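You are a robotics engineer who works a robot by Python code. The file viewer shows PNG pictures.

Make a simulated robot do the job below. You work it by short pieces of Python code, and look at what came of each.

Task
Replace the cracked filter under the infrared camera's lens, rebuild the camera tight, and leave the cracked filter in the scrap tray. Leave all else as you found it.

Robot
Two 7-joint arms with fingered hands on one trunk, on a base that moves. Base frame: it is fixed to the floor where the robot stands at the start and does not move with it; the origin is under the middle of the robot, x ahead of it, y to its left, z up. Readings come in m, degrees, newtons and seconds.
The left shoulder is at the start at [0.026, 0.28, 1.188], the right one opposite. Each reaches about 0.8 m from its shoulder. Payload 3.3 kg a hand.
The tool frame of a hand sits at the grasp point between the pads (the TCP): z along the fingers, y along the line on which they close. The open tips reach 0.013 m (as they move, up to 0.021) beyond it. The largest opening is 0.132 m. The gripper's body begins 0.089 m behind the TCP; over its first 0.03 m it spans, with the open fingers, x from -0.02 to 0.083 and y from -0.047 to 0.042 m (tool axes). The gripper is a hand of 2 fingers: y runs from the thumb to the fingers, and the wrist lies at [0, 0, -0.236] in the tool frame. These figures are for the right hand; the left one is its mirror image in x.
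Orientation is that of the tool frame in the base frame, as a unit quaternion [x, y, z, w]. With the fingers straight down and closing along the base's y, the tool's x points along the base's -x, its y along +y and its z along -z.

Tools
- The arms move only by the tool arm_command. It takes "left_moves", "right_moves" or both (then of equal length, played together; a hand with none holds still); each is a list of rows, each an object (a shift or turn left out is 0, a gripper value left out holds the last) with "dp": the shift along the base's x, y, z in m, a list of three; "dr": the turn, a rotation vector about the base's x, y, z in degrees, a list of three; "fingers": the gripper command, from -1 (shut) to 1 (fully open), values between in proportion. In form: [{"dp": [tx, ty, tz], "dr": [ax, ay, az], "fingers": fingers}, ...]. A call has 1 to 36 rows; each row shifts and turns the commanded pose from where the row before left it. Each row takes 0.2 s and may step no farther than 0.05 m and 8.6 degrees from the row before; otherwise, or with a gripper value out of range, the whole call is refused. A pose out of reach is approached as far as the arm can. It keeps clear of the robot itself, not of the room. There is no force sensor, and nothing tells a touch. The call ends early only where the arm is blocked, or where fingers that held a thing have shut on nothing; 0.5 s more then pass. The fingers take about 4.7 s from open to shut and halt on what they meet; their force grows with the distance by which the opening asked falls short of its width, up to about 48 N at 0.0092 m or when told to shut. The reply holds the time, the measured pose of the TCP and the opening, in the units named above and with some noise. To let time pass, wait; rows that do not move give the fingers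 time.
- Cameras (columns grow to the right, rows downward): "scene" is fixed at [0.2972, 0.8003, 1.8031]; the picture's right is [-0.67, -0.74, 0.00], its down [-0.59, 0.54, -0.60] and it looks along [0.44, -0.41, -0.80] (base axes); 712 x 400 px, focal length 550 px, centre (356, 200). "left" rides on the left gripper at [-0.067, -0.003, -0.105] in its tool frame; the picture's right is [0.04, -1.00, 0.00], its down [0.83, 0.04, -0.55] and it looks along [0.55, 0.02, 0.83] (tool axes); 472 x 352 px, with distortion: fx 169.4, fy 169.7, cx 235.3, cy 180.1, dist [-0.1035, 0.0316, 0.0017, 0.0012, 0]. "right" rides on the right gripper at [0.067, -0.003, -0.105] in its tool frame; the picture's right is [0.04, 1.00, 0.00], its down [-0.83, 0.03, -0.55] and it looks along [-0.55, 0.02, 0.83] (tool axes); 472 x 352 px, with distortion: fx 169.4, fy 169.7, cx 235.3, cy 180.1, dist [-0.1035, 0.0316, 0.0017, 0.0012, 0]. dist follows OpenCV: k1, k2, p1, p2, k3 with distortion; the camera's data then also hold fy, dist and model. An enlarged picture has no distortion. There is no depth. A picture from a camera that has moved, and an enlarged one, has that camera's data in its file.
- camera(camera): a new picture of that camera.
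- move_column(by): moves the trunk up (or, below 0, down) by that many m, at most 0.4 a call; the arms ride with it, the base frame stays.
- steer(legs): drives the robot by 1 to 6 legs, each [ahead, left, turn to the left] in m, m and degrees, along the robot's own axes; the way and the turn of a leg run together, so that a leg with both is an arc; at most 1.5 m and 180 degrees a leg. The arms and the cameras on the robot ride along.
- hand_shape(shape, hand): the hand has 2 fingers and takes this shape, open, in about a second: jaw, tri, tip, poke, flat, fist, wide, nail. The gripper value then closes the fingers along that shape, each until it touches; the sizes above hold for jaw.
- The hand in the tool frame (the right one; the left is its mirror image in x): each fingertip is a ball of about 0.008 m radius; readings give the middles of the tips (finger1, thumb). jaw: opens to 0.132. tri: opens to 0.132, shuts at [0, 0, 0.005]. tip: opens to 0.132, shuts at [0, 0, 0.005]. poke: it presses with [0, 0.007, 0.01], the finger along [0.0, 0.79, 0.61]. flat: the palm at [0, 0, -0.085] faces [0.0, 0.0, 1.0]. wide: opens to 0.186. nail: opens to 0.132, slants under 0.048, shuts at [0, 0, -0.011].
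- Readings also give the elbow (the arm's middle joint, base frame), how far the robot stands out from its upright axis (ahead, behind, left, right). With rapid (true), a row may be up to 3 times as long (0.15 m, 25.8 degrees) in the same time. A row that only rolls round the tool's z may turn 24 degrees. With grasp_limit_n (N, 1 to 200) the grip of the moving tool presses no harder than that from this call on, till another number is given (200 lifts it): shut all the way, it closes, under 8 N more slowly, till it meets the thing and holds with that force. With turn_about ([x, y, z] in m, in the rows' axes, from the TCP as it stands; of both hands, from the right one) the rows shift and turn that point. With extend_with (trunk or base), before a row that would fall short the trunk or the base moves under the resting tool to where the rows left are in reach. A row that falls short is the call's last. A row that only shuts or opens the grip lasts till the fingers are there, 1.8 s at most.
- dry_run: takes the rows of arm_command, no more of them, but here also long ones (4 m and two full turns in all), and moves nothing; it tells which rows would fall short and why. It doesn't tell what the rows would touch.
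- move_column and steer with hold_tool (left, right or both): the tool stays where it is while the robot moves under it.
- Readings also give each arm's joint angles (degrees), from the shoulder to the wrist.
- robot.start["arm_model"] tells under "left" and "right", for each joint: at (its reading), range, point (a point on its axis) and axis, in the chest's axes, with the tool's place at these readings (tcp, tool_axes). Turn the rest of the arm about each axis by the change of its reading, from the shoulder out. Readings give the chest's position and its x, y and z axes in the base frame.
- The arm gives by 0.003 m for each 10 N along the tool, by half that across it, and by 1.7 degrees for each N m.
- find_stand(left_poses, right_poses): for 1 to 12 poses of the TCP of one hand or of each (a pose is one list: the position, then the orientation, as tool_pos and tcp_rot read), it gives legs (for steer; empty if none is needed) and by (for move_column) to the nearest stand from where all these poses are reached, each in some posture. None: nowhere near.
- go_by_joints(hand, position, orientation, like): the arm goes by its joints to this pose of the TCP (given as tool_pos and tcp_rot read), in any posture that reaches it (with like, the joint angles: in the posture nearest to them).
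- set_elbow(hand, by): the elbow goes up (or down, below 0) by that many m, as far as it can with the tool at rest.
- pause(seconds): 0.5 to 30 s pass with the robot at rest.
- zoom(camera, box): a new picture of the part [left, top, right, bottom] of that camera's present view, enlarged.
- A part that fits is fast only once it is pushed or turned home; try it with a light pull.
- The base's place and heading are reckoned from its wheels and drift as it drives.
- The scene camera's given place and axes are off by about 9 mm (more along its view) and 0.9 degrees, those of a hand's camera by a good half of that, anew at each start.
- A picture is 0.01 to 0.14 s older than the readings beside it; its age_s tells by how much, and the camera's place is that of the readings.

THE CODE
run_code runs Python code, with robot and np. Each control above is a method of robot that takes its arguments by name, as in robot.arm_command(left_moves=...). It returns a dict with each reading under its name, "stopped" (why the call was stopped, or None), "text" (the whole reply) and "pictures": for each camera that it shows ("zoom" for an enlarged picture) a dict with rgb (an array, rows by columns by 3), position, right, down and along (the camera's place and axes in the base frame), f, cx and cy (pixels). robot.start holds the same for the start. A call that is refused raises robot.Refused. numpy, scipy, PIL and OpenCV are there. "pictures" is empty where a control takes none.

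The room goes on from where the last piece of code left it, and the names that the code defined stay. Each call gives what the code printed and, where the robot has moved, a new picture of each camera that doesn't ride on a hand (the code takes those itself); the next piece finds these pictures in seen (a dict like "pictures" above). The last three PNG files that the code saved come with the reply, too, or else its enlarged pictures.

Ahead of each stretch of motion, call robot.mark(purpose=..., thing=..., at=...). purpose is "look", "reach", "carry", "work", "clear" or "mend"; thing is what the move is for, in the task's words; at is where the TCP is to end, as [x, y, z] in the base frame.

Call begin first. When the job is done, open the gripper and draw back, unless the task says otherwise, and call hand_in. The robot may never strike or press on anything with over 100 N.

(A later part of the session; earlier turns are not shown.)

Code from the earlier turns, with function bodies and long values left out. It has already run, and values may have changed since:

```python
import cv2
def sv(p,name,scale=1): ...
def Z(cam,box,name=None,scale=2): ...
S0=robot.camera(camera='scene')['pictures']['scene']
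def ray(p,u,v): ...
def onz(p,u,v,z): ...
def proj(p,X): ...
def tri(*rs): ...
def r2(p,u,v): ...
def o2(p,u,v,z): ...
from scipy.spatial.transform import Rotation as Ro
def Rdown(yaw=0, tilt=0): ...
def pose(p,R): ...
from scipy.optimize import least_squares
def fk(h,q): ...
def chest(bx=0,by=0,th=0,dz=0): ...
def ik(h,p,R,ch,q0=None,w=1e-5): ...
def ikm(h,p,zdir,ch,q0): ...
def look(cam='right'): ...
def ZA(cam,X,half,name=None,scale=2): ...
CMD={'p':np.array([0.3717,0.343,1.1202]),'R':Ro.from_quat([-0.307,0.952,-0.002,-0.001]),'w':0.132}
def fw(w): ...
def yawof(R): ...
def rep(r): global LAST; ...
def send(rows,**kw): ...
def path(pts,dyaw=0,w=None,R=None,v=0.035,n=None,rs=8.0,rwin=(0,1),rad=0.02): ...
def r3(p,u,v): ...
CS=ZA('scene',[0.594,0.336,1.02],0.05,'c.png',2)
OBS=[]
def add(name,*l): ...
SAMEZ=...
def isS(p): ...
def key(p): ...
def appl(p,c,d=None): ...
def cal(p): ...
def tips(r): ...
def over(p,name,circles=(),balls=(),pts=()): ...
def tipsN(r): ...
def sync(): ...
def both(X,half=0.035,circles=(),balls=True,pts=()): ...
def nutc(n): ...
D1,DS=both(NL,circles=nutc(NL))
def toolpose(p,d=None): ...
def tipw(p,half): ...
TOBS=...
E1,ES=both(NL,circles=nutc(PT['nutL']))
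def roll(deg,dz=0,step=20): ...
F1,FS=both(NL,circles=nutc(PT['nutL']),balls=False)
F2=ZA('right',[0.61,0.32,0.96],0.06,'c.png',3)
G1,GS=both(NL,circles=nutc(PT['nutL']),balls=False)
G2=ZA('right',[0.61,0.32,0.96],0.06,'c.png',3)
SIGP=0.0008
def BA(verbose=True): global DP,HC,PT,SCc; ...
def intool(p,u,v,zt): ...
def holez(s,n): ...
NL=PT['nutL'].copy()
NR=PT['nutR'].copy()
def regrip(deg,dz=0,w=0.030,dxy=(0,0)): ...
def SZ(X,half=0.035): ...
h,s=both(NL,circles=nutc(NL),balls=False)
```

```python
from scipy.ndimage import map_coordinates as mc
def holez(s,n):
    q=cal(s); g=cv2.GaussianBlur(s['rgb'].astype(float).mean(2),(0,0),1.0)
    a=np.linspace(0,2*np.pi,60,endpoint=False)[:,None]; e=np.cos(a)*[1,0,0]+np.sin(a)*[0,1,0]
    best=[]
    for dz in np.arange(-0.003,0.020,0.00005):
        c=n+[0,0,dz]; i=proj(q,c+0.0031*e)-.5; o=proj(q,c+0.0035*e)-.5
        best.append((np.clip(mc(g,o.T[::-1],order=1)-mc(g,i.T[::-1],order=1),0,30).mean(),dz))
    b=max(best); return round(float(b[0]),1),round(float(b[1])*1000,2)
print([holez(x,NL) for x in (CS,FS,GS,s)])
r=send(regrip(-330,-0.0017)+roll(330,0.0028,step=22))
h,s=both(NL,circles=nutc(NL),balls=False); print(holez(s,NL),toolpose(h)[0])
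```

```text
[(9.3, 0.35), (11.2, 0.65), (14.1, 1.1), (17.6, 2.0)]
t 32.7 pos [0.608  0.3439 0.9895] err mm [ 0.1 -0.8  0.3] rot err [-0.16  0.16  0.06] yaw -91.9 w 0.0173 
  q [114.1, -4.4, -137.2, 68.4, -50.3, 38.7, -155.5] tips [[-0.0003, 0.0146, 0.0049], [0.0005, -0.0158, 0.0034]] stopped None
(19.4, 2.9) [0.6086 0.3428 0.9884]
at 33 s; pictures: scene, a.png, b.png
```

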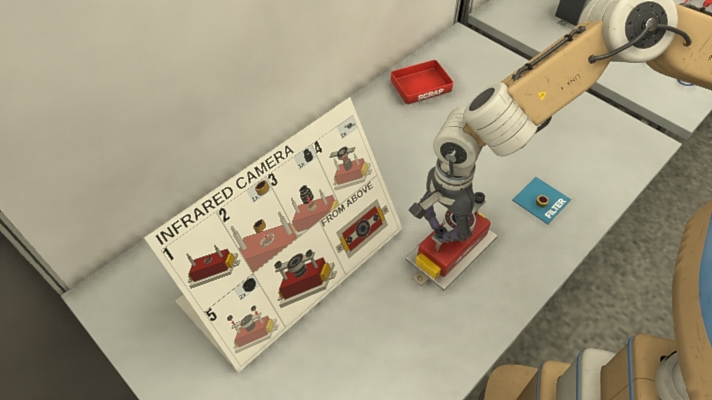

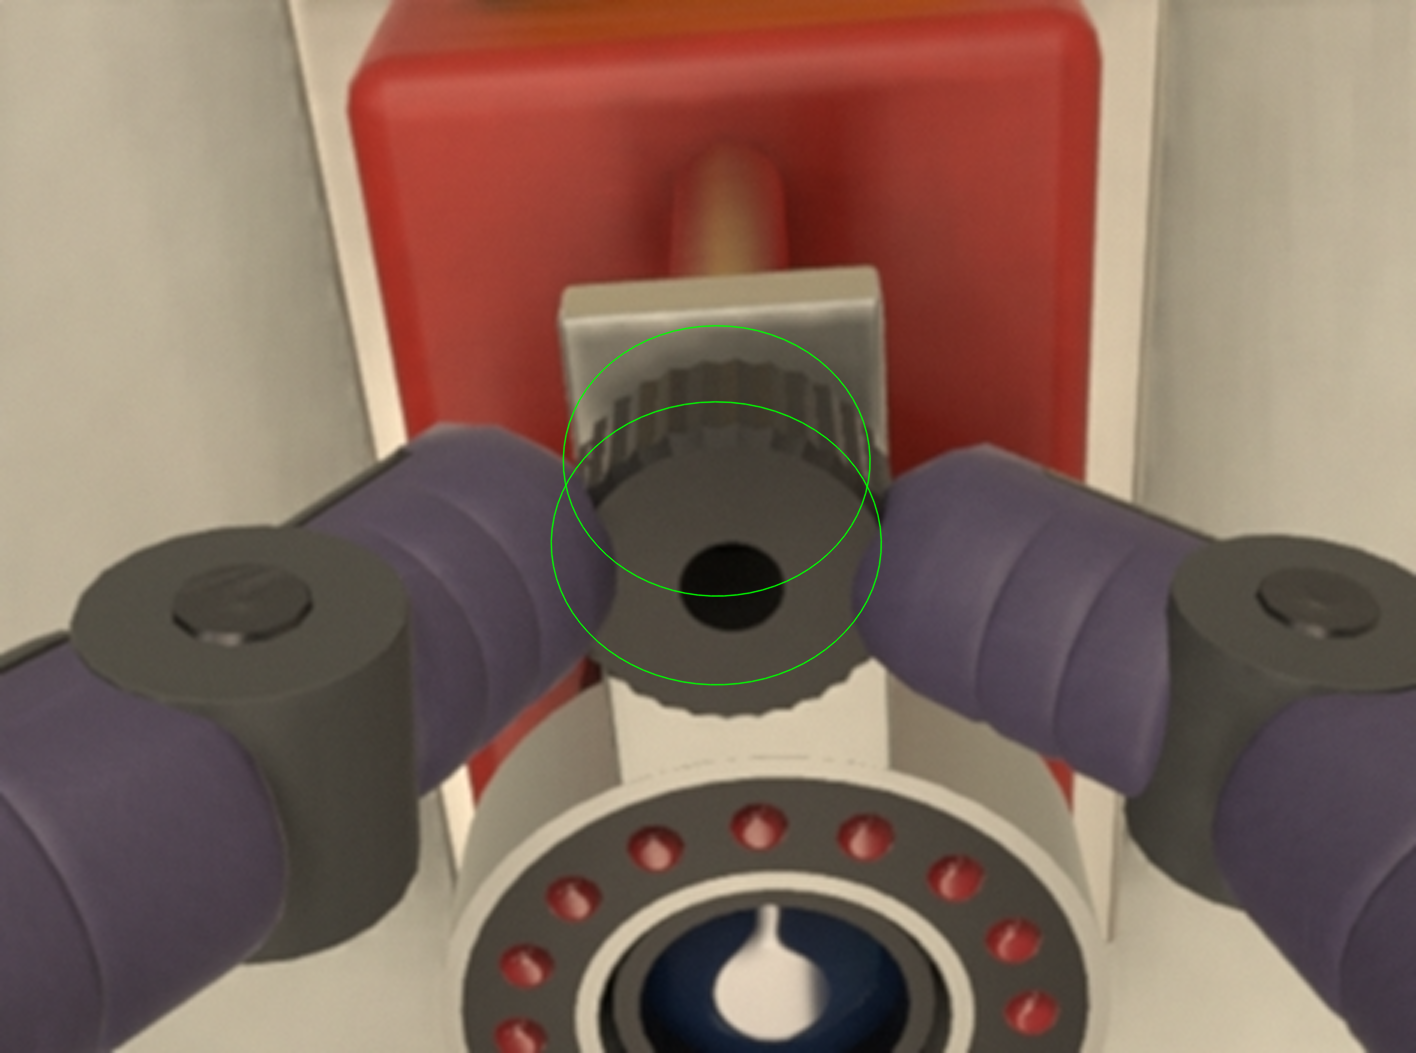

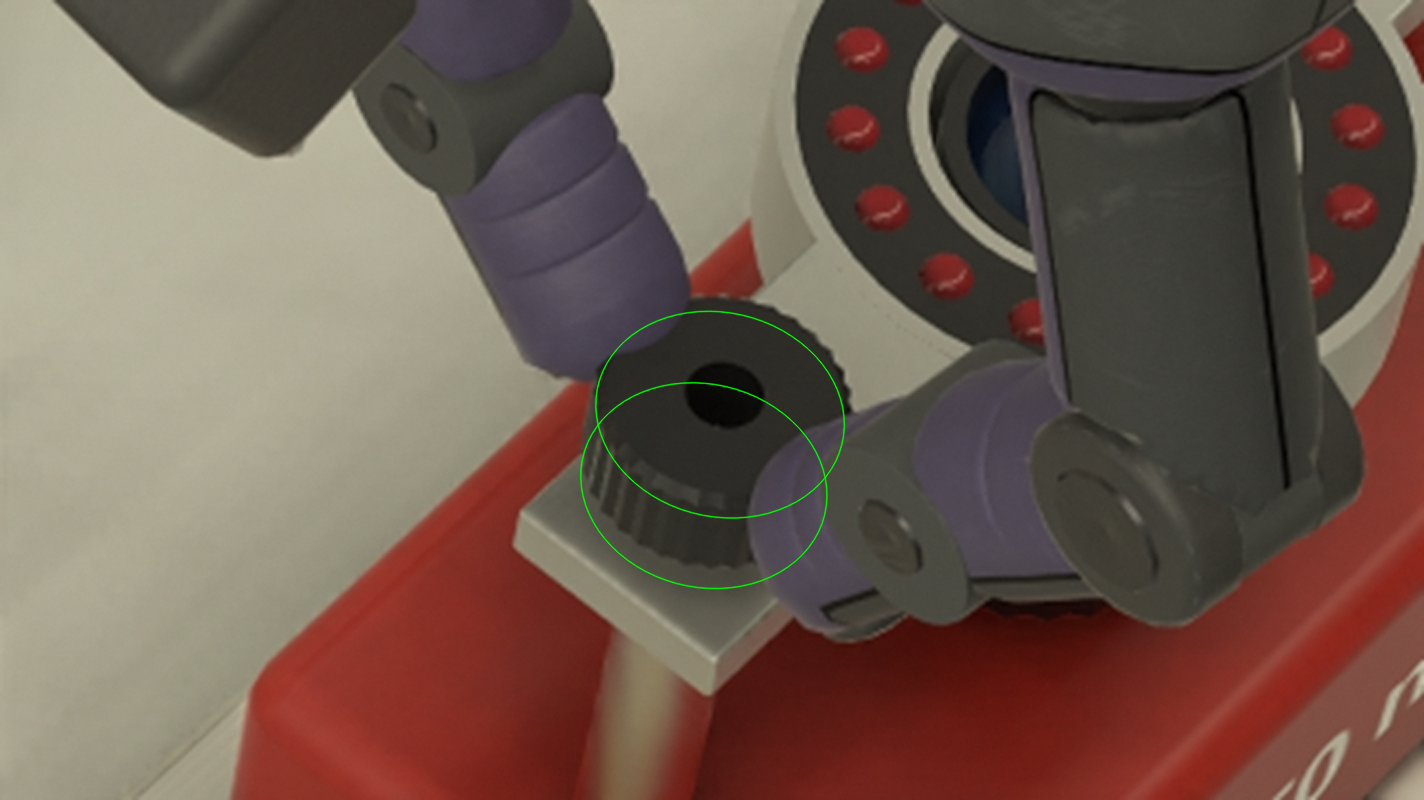

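```python
RC=np.mean([PT['led%d'%i] for i in range(0,16,2)],0)
zz=np.mean([complex(*(PT['led%d'%i]-RC)[:2])*np.exp(-1j*i*np.pi/8) for i in range(0,16,2)]); print(abs(zz),np.degrees(np.angle(zz)))
LED=np.array([RC+[(zz*np.exp(1j*i*np.pi/8)).real,(zz*np.exp(1j*i*np.pi/8)).imag,0] for i in range(16)])
def pnp(obs,sig=0.7):
    """obs: (picture, X, u, v) of one hand pose; returns the TCP"""
    def f(d): return np.concatenate([(proj(appl(p,HC,d),X)-[u,v])/sig for p,X,u,v in obs]+[d/np.r_[[SIGP]*3,[.002]*3]])
    s=least_squares(f,np.zeros(6),x_scale=0.001,loss='soft_l1',f_scale=2); DP[key(obs[0][0])]=s.x
    print('pnp n',len(obs),'rms',np.sqrt(np.mean(s.fun[:-6]**2)).round(2),'d',(s.x*1000).round(1))
    return toolpose(obs[0][0])
def ledpose():
    p=ZA('right',RC,0.04); im=p['rgb'].astype(float)
    m=((im[...,0]>1.35*im[...,1])&(im[...,0]>60)).astype(np.uint8); m=cv2.morphologyEx(m,cv2.MORPH_CLOSE,np.ones((3,3),np.uint8))
    cs,_=cv2.findContours(m,cv2.RETR_LIST,cv2.CHAIN_APPROX_NONE); pr=proj(cal(p),LED); obs=[]
    for c in cs:
        c=cv2.convexHull(c); M=cv2.moments(c)
        if 60<M['m00']<500:
            uv=np.array([M['m10'],M['m01']])/M['m00']+0.5; d=np.linalg.norm(pr-uv,axis=1)
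            if d.min()<12: obs.append((p,LED[d.argmin()],*uv))
    return pnp(obs)
t,R=ledpose(); print(t,(t-NL)*1000)
def stroke(N,rise,deg=330,pull=0.0015):
    t,R=ledpose(); e=N+[0,0,rise+0.0003]-t
    r=send(regrip(-deg,e[2],dxy=e[:2]*0.5)+roll(deg,deg/360000+pull,step=22))
    h,s=both(N,circles=nutc(N),balls=False); t,R=ledpose(); print('nut rise',holez(s,N),'tcp-nut0',(t-N)*1000)
stroke(NL,0.0026)
```

```text
0.022225982384448735 95.12139399027672
pnp n 16 rms 0.14 d [-0.8  0.9  0.1  0.5  0.6  0.1]
[0.6077 0.3438 0.9885] [0.1127 0.4934 6.1499]
pnp n 16 rms 0.15 d [-0.8  0.9  0.1  0.4  0.5  0. ]
t 41.2 pos [0.6076 0.3432 0.9879] err mm [-0.3 -1.2 -0.5] rot err [-0.08 -0.08  0.22] yaw -91.8 w 0.016 
  q [113.3, -3.8, -135.2, 67.9, -52.9, 37.3, -157.2] tips [[-0.0003, 0.0146, 0.0049], [0.0005, -0.0158, 0.0034]] stopped None
pnp n 16 rms 0.12 d [ 0.1  0.6  0.3  0.2 -0.1  0.3]
nut rise (20.1, 3.85) tcp-nut0 [0.1515 0.529  5.5352]
at 41 s; pictures: scene, a.png, b.png
```

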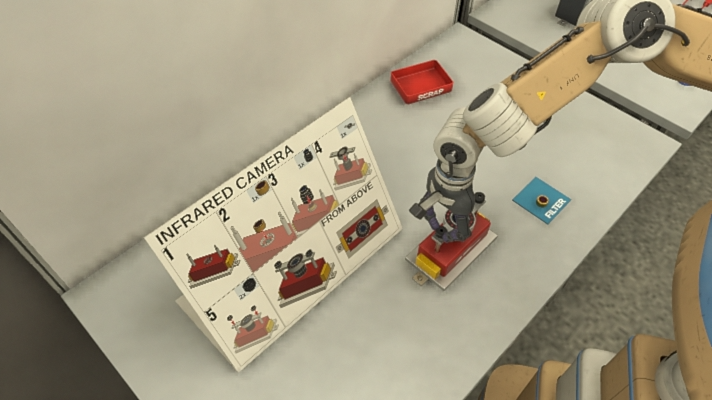

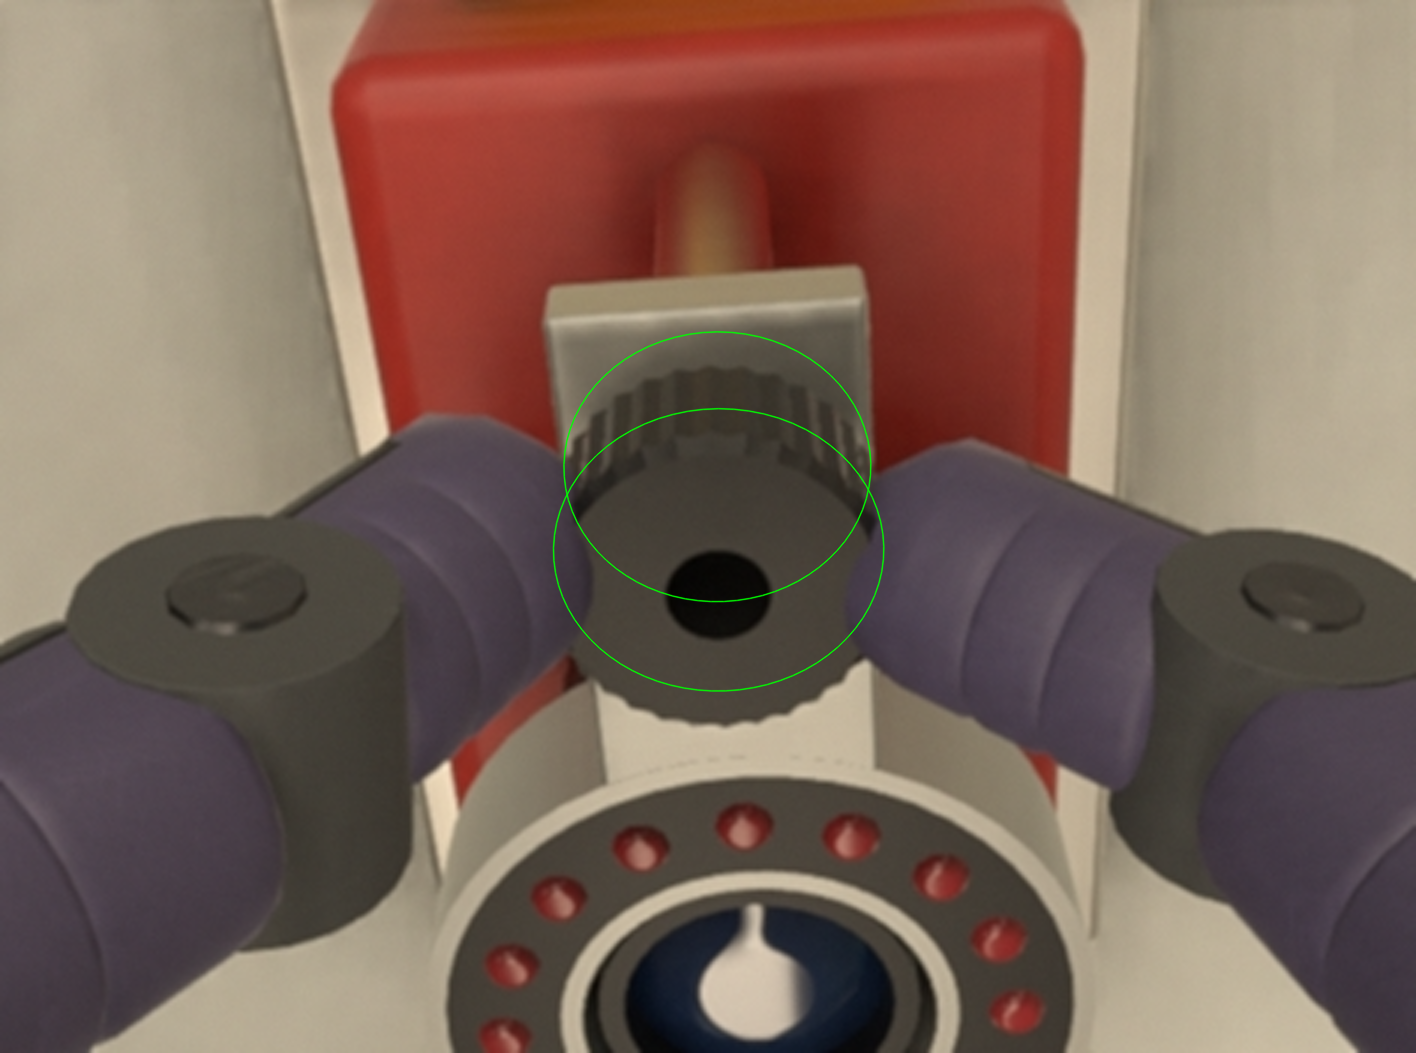

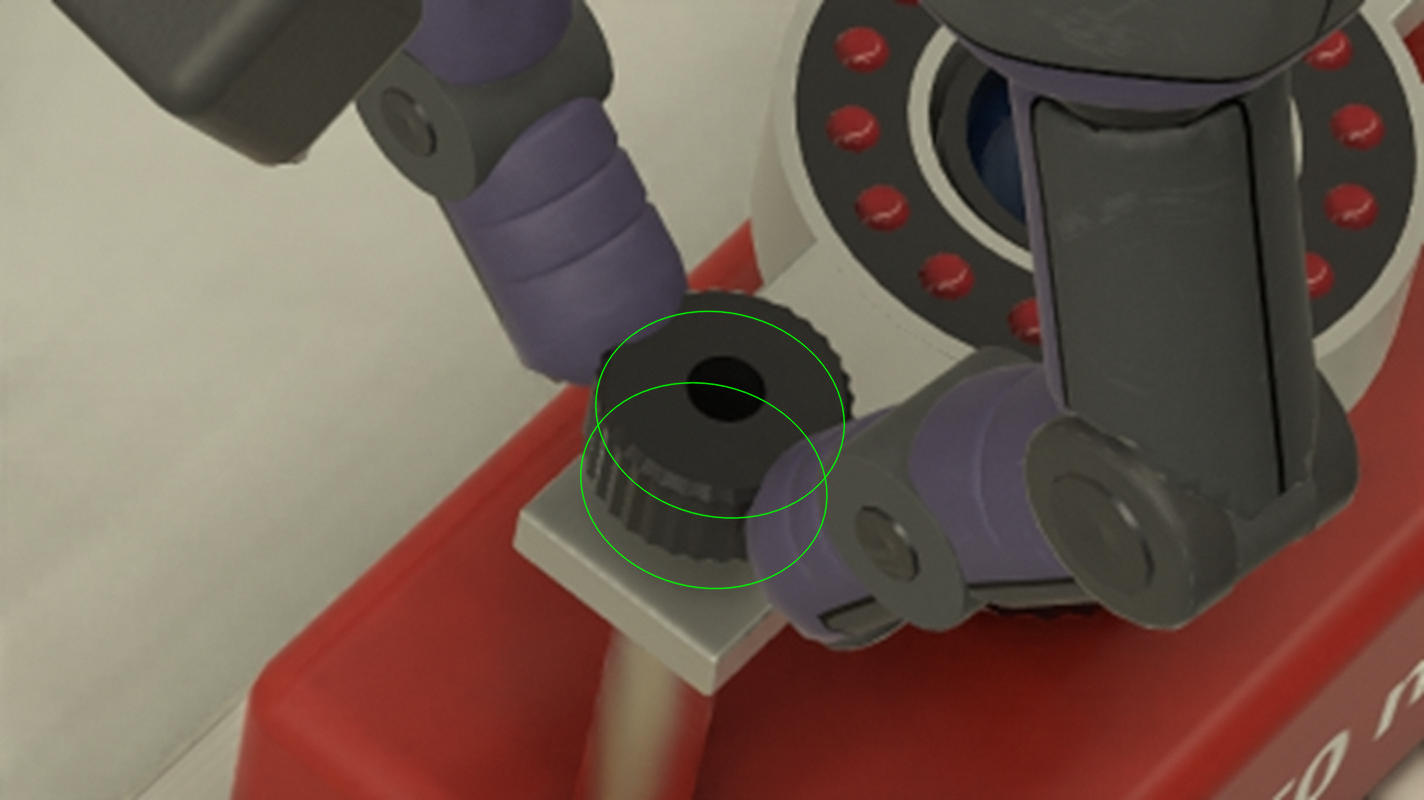

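```python
def stroke(N,rise,deg=330,pull=0.0015):
    t,R=ledpose(); e=N+[0,0,rise+0.0003]-t
    r=send(regrip(-deg,e[2],dxy=e[:2]*0.4)+roll(deg,deg/360000+pull,step=22))
    h,s=both(N,circles=nutc(N),balls=False); q,z=holez(s,N); print('== nut rise',q,z)
    return z,r
zl=3.85; NS=4
for k in range(4):
    z,r=stroke(NL,(zl-0.25)/1000); NS+=1
    dz=z-zl; zl=z
    if r['stopped'] or abs(dz-0.92)>0.3: break
print(NS,zl)
```

```text
pnp n 16 rms 0.12 d [ 0.1  0.6  0.3  0.2 -0.   0.2]
t 49.6 pos [0.6073 0.3442 0.9924] err mm [-0.5 -0.   3.2] rot err [-0.49 -0.15  0.22] yaw -91.8 w 0.0182 
  q [114.8, -5.0, -137.9, 68.0, -50.2, 39.7, -155.5] tips [[0.0006, 0.0152, 0.0037], [0.0005, -0.0158, 0.0034]] stopped None
== nut rise 18.5 9.6
5 9.6
at 50 s; pictures: scene, a.png, b.png
```

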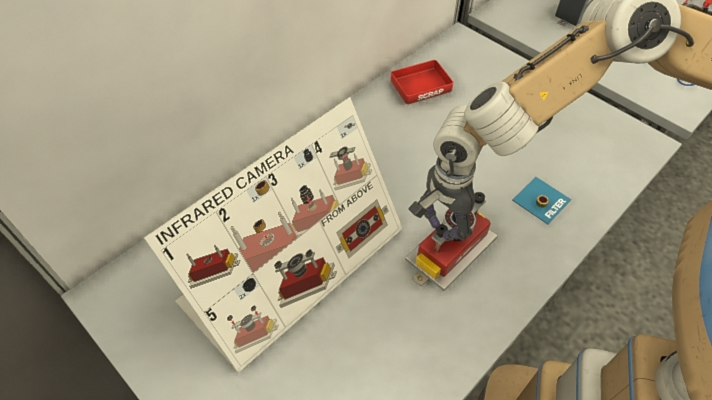

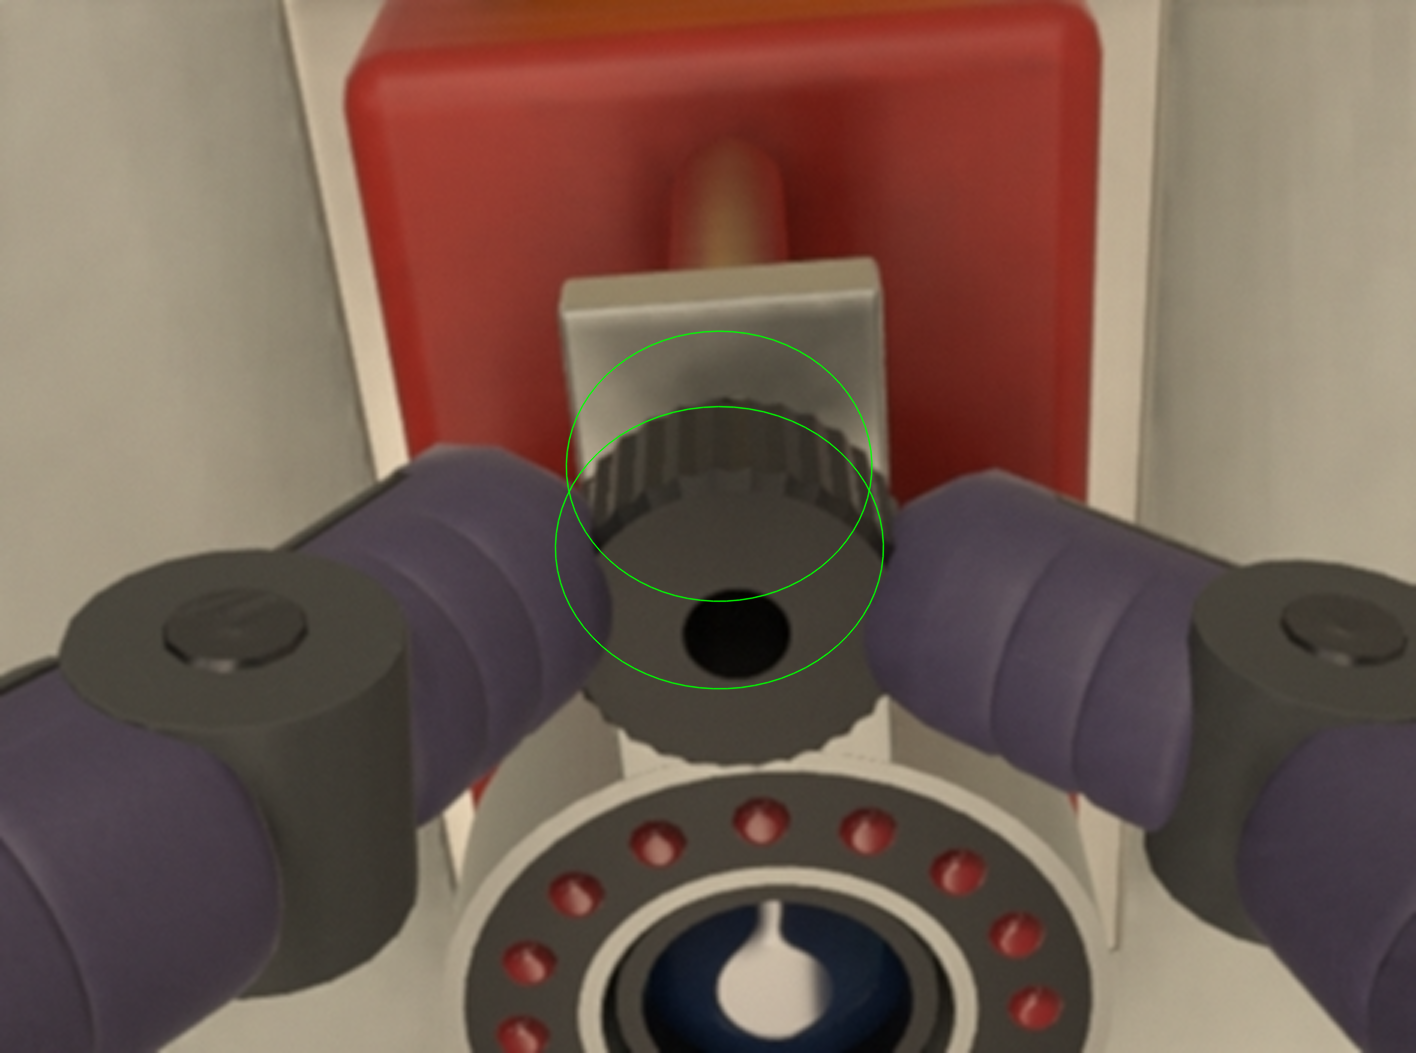

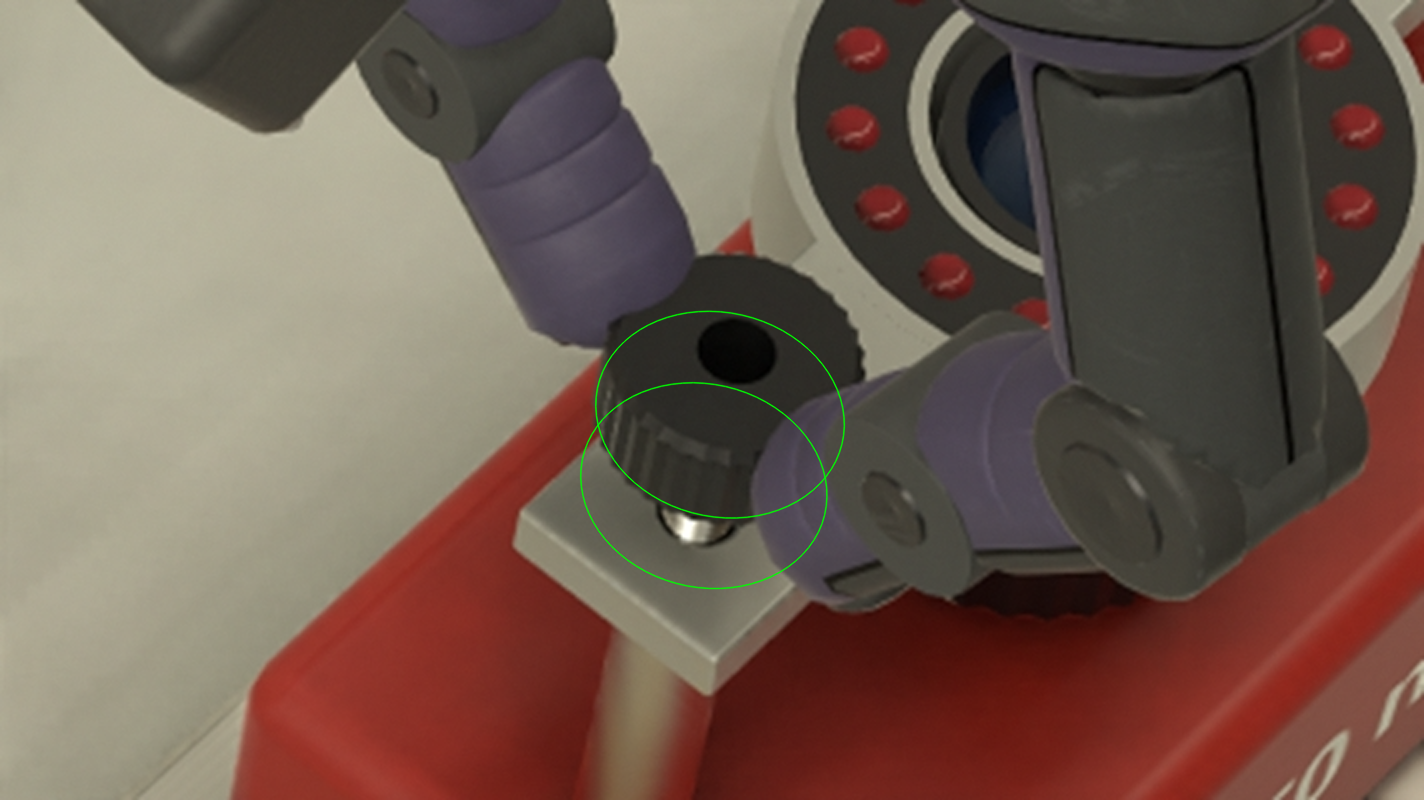

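```python
t,R=ledpose(); print(t,t-CMD['p'],'nut top in tool',R.inv().apply(NL+[0,0,0.0093]-t))
CMD['p']=t.copy()
PL=np.array([0.495,0.345])
robot.mark(purpose='carry',thing='thumb nut',at=[0.495,0.345,0.877])
rows=path([t+[0,0,0.032],[PL[0]+0.01,PL[1],1.015],[PL[0],PL[1],0.95],[PL[0],PL[1],0.886]],dyaw=-158,rwin=(0.08,0.85),rs=8.5,v=0.03,rad=0.03)
print(len(rows))
r=send(rows)
X=np.array([PL[0],PL[1],0.885])
H1,HS=both(X,balls=True); print(toolpose(H1)[0])
HS2=SZ(NL-[0,0,0.012]); sv(HS2,'c.png',2)
```

```text
pnp n 16 rms 0.16 d [-0.7  0.2  0.5 -0.1  0.2 -1.8]
[0.6078 0.3439 0.9929] [ 0.     -0.0003  0.0038] nut top in tool [-0.0007 -0.0002  0.0013]
31
t 56.1 pos [0.4958 0.3447 0.8861] err mm [ 0.8 -0.3  0.1] rot err [ 0.09 -0.07  0.11] yaw 110.1 w 0.0182 
  q [92.0, -4.0, -112.6, 76.7, -68.0, 6.3, 7.4] tips [[0.0006, 0.0152, 0.0037], [0.0005, -0.0158, 0.0034]] stopped None
[0.4954 0.3445 0.8854]
at 56 s; pictures: scene, a.png, b.png, c.png
```

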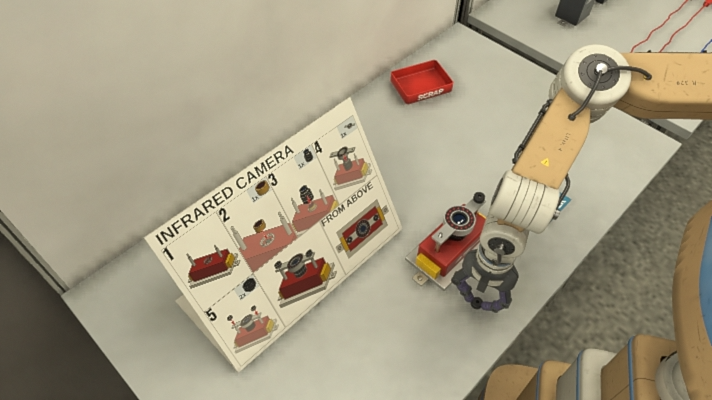

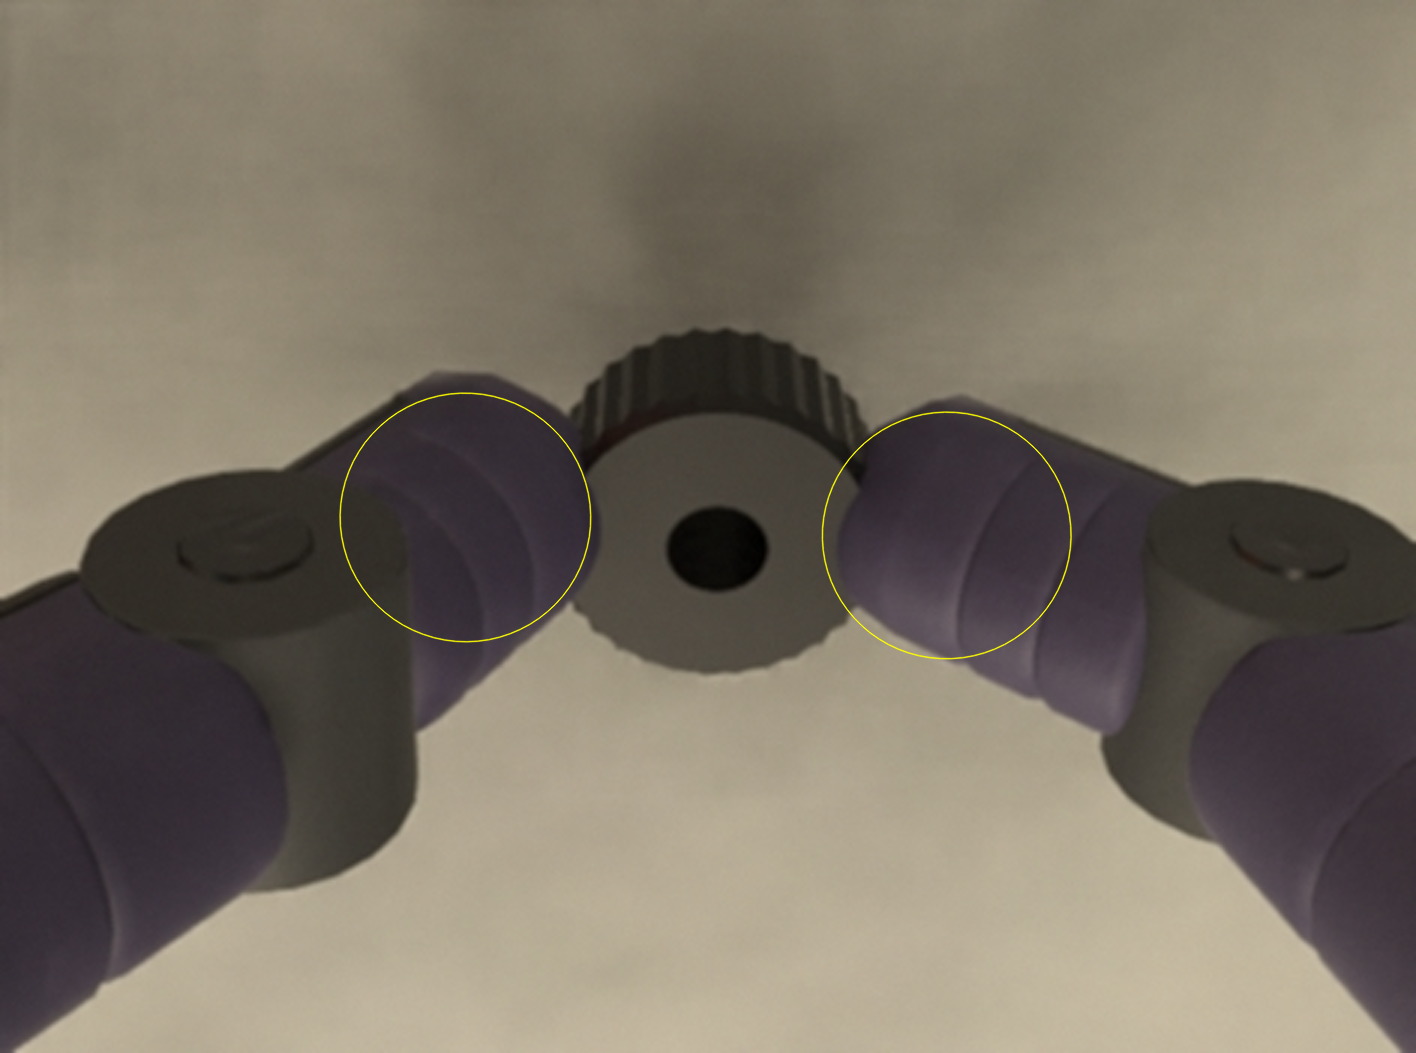

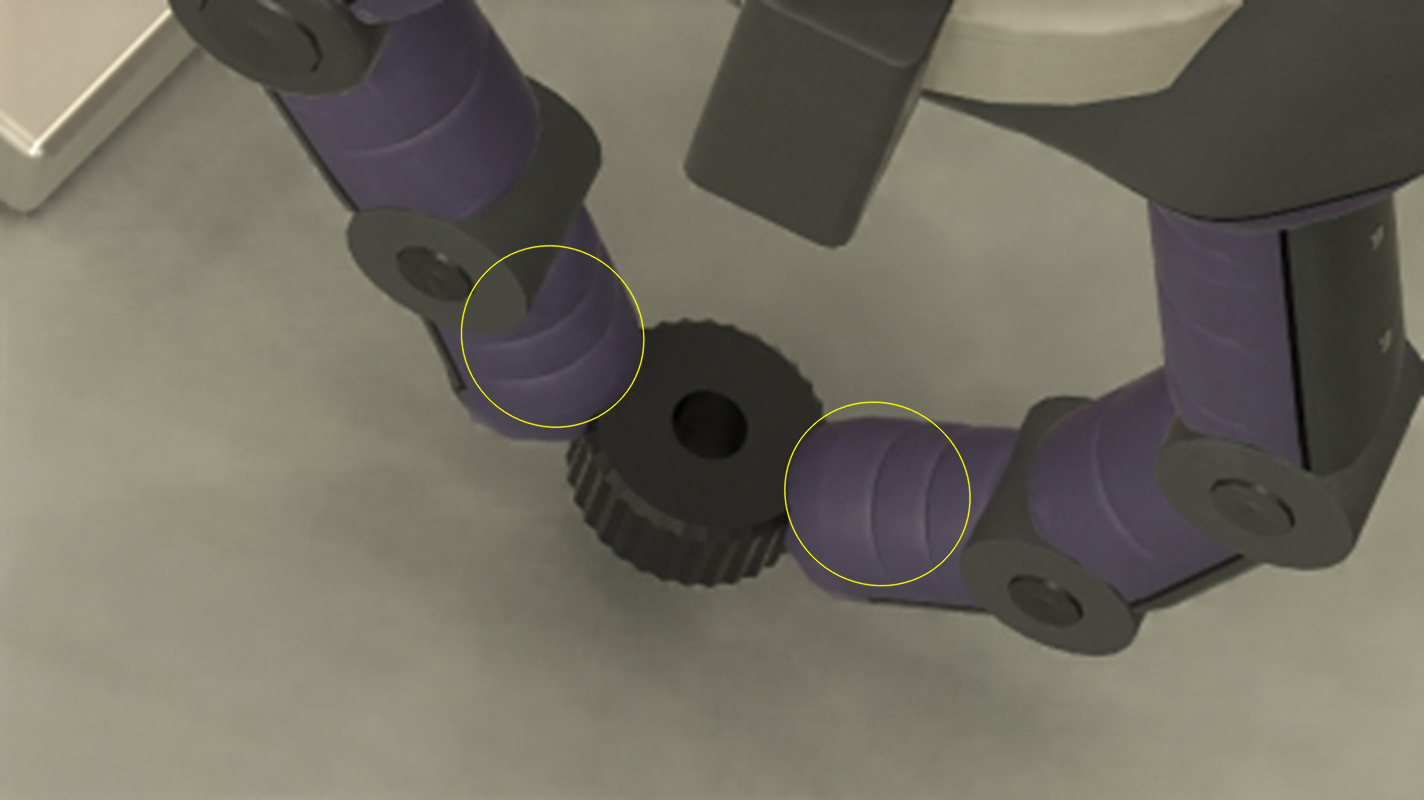

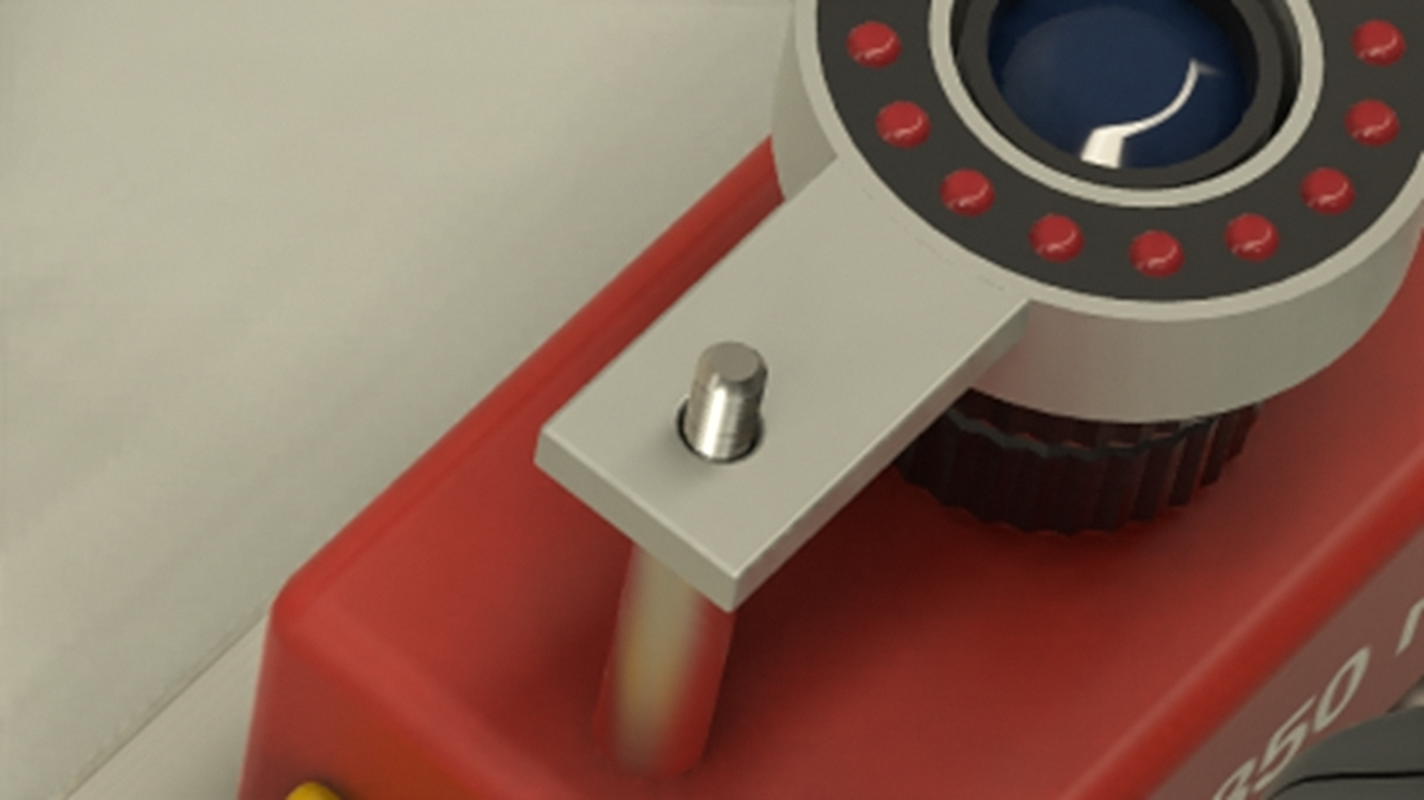

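```python
r=send([{'dp':[0,0,-0.005]},{'dp':[0,0,-0.003]},{'dp':[0,0,-0.0015]},{'fingers':fw(0.034)}])
def nutT(P): return nutc(np.array([P[0],P[1],0.8753]))
I1,IS=both(np.r_[PL,0.875],circles=nutT(PL)); print(toolpose(I1)[0])
```

```text
t 57.7 pos [0.4936 0.3444 0.8757] err mm [-1.4 -0.6 -0.8] rot err [ 0.09 -0.07  0.11] yaw 110.1 w 0.0359 
  q [90.8, -4.4, -113.2, 75.8, -67.2, 5.5, 7.1] tips [[-0.0002, 0.0245, 0.0049], [0.0008, -0.0263, 0.0044]] stopped None
[0.494  0.3459 0.8763]
at 58 s; pictures: scene, a.png, b.png
```

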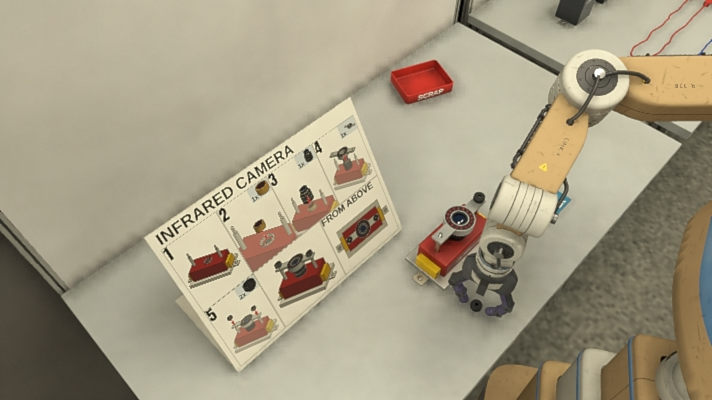

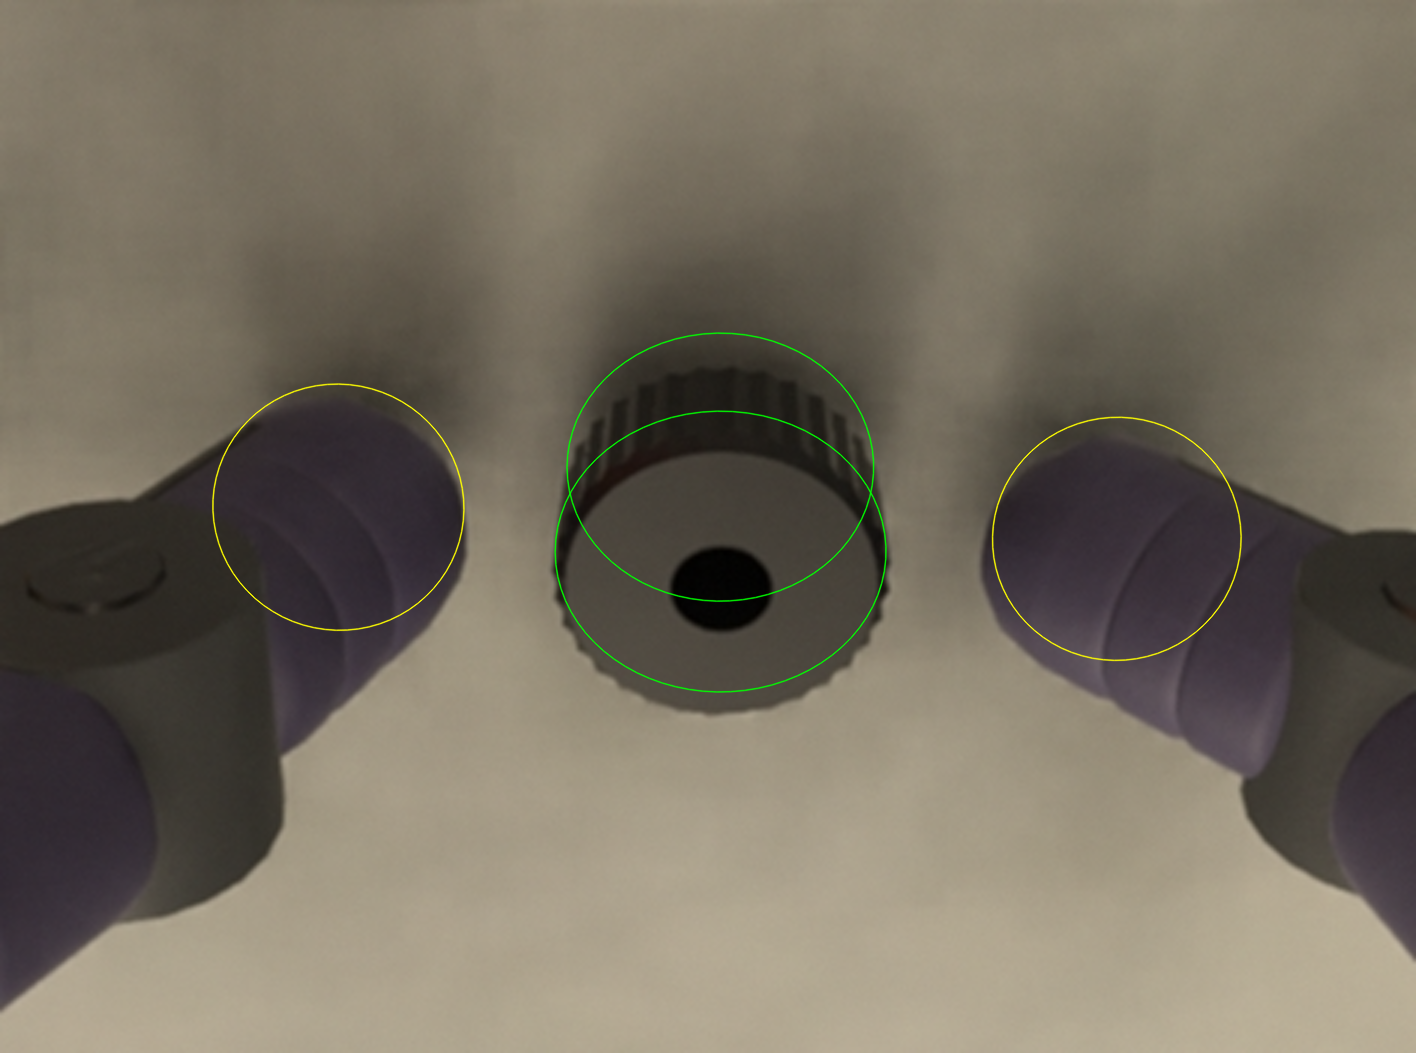

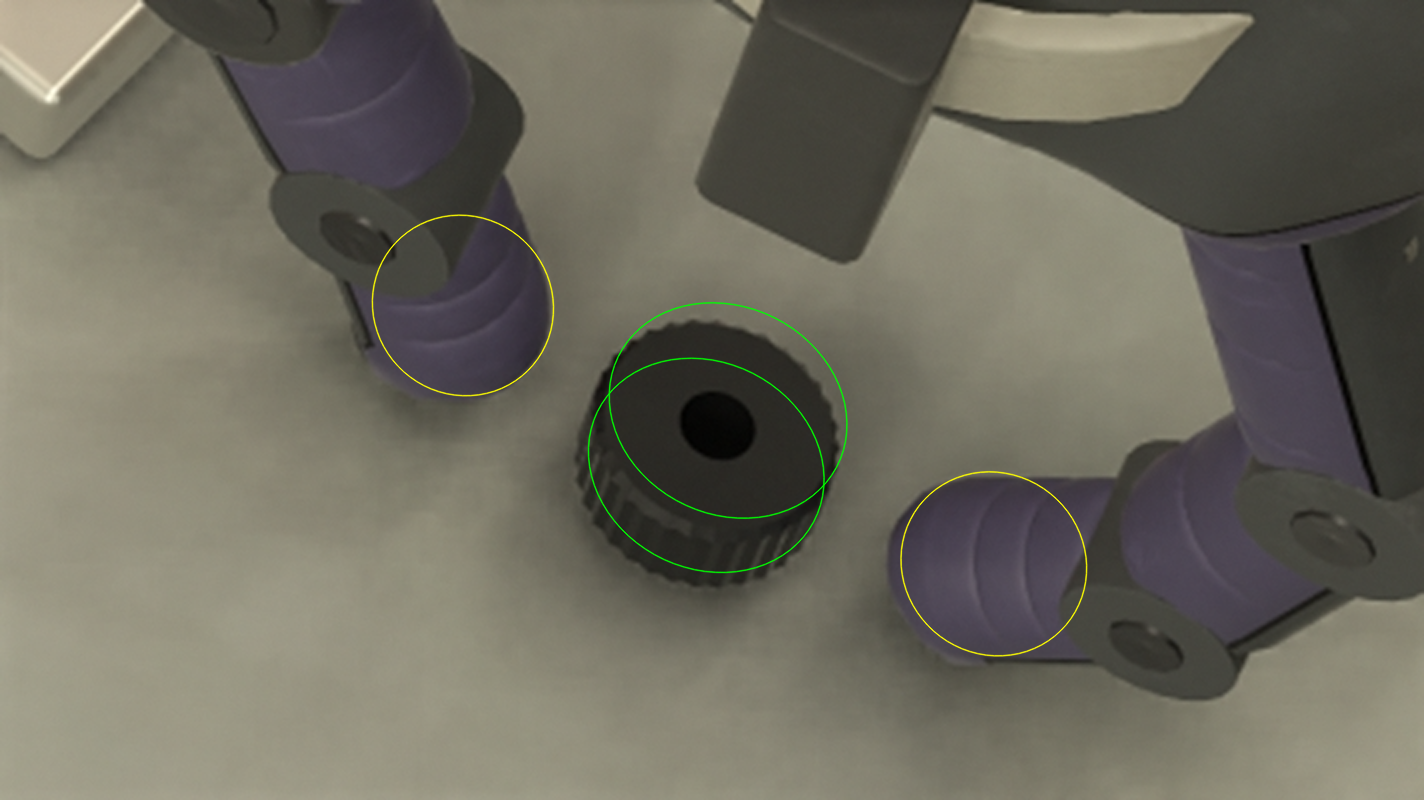

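```python
print(tri(r3(cal(I1),721,589),r2(cal(IS),717,426)), o2(cal(IS),717,426,0.8753))
PLn=o2(cal(IS),717,426,0.8753)
robot.mark(purpose='reach',thing='second thumb nut',at=NR.tolist())
rows=path([[PL[0],PL[1],1.0],[0.55,0.29,1.03],[NR[0],NR[1],1.03],NR+[0.0005,0,0.0010]],dyaw=-160,rwin=(0.22,0.95),rs=8.5,v=0.035,rad=0.03)
print(len(rows)); r=send(rows)
t,R=ledpose(); print((t-NR)*1000)
J1,JS=both(NR,circles=nutc(NR),balls=False); print(holez(JS,NR))
```

```text
(array([0.4943, 0.347 , 0.8756]), [0.00018590053987036794, 0.0001859005398703811]) [0.4946 0.3469 0.8753]
33
t 64.6 pos [0.618  0.2313 0.982 ] err mm [-0.  -0.3 -1.3] rot err [-0.15 -0.06 -0.05] yaw -50.1 w 0.0364 
  q [108.9, 23.3, -115.3, 93.6, -71.3, 15.5, 154.9] tips [[-0.0002, 0.0245, 0.0049], [0.0008, -0.0263, 0.0044]] stopped None
pnp n 12 rms 0.17 d [ 0.5 -0.3  0.9 -0.  -0.5 -0.4]
[0.5034 0.2762 0.1637]
(10.9, 0.05)
at 65 s; pictures: scene, a.png, b.png
```

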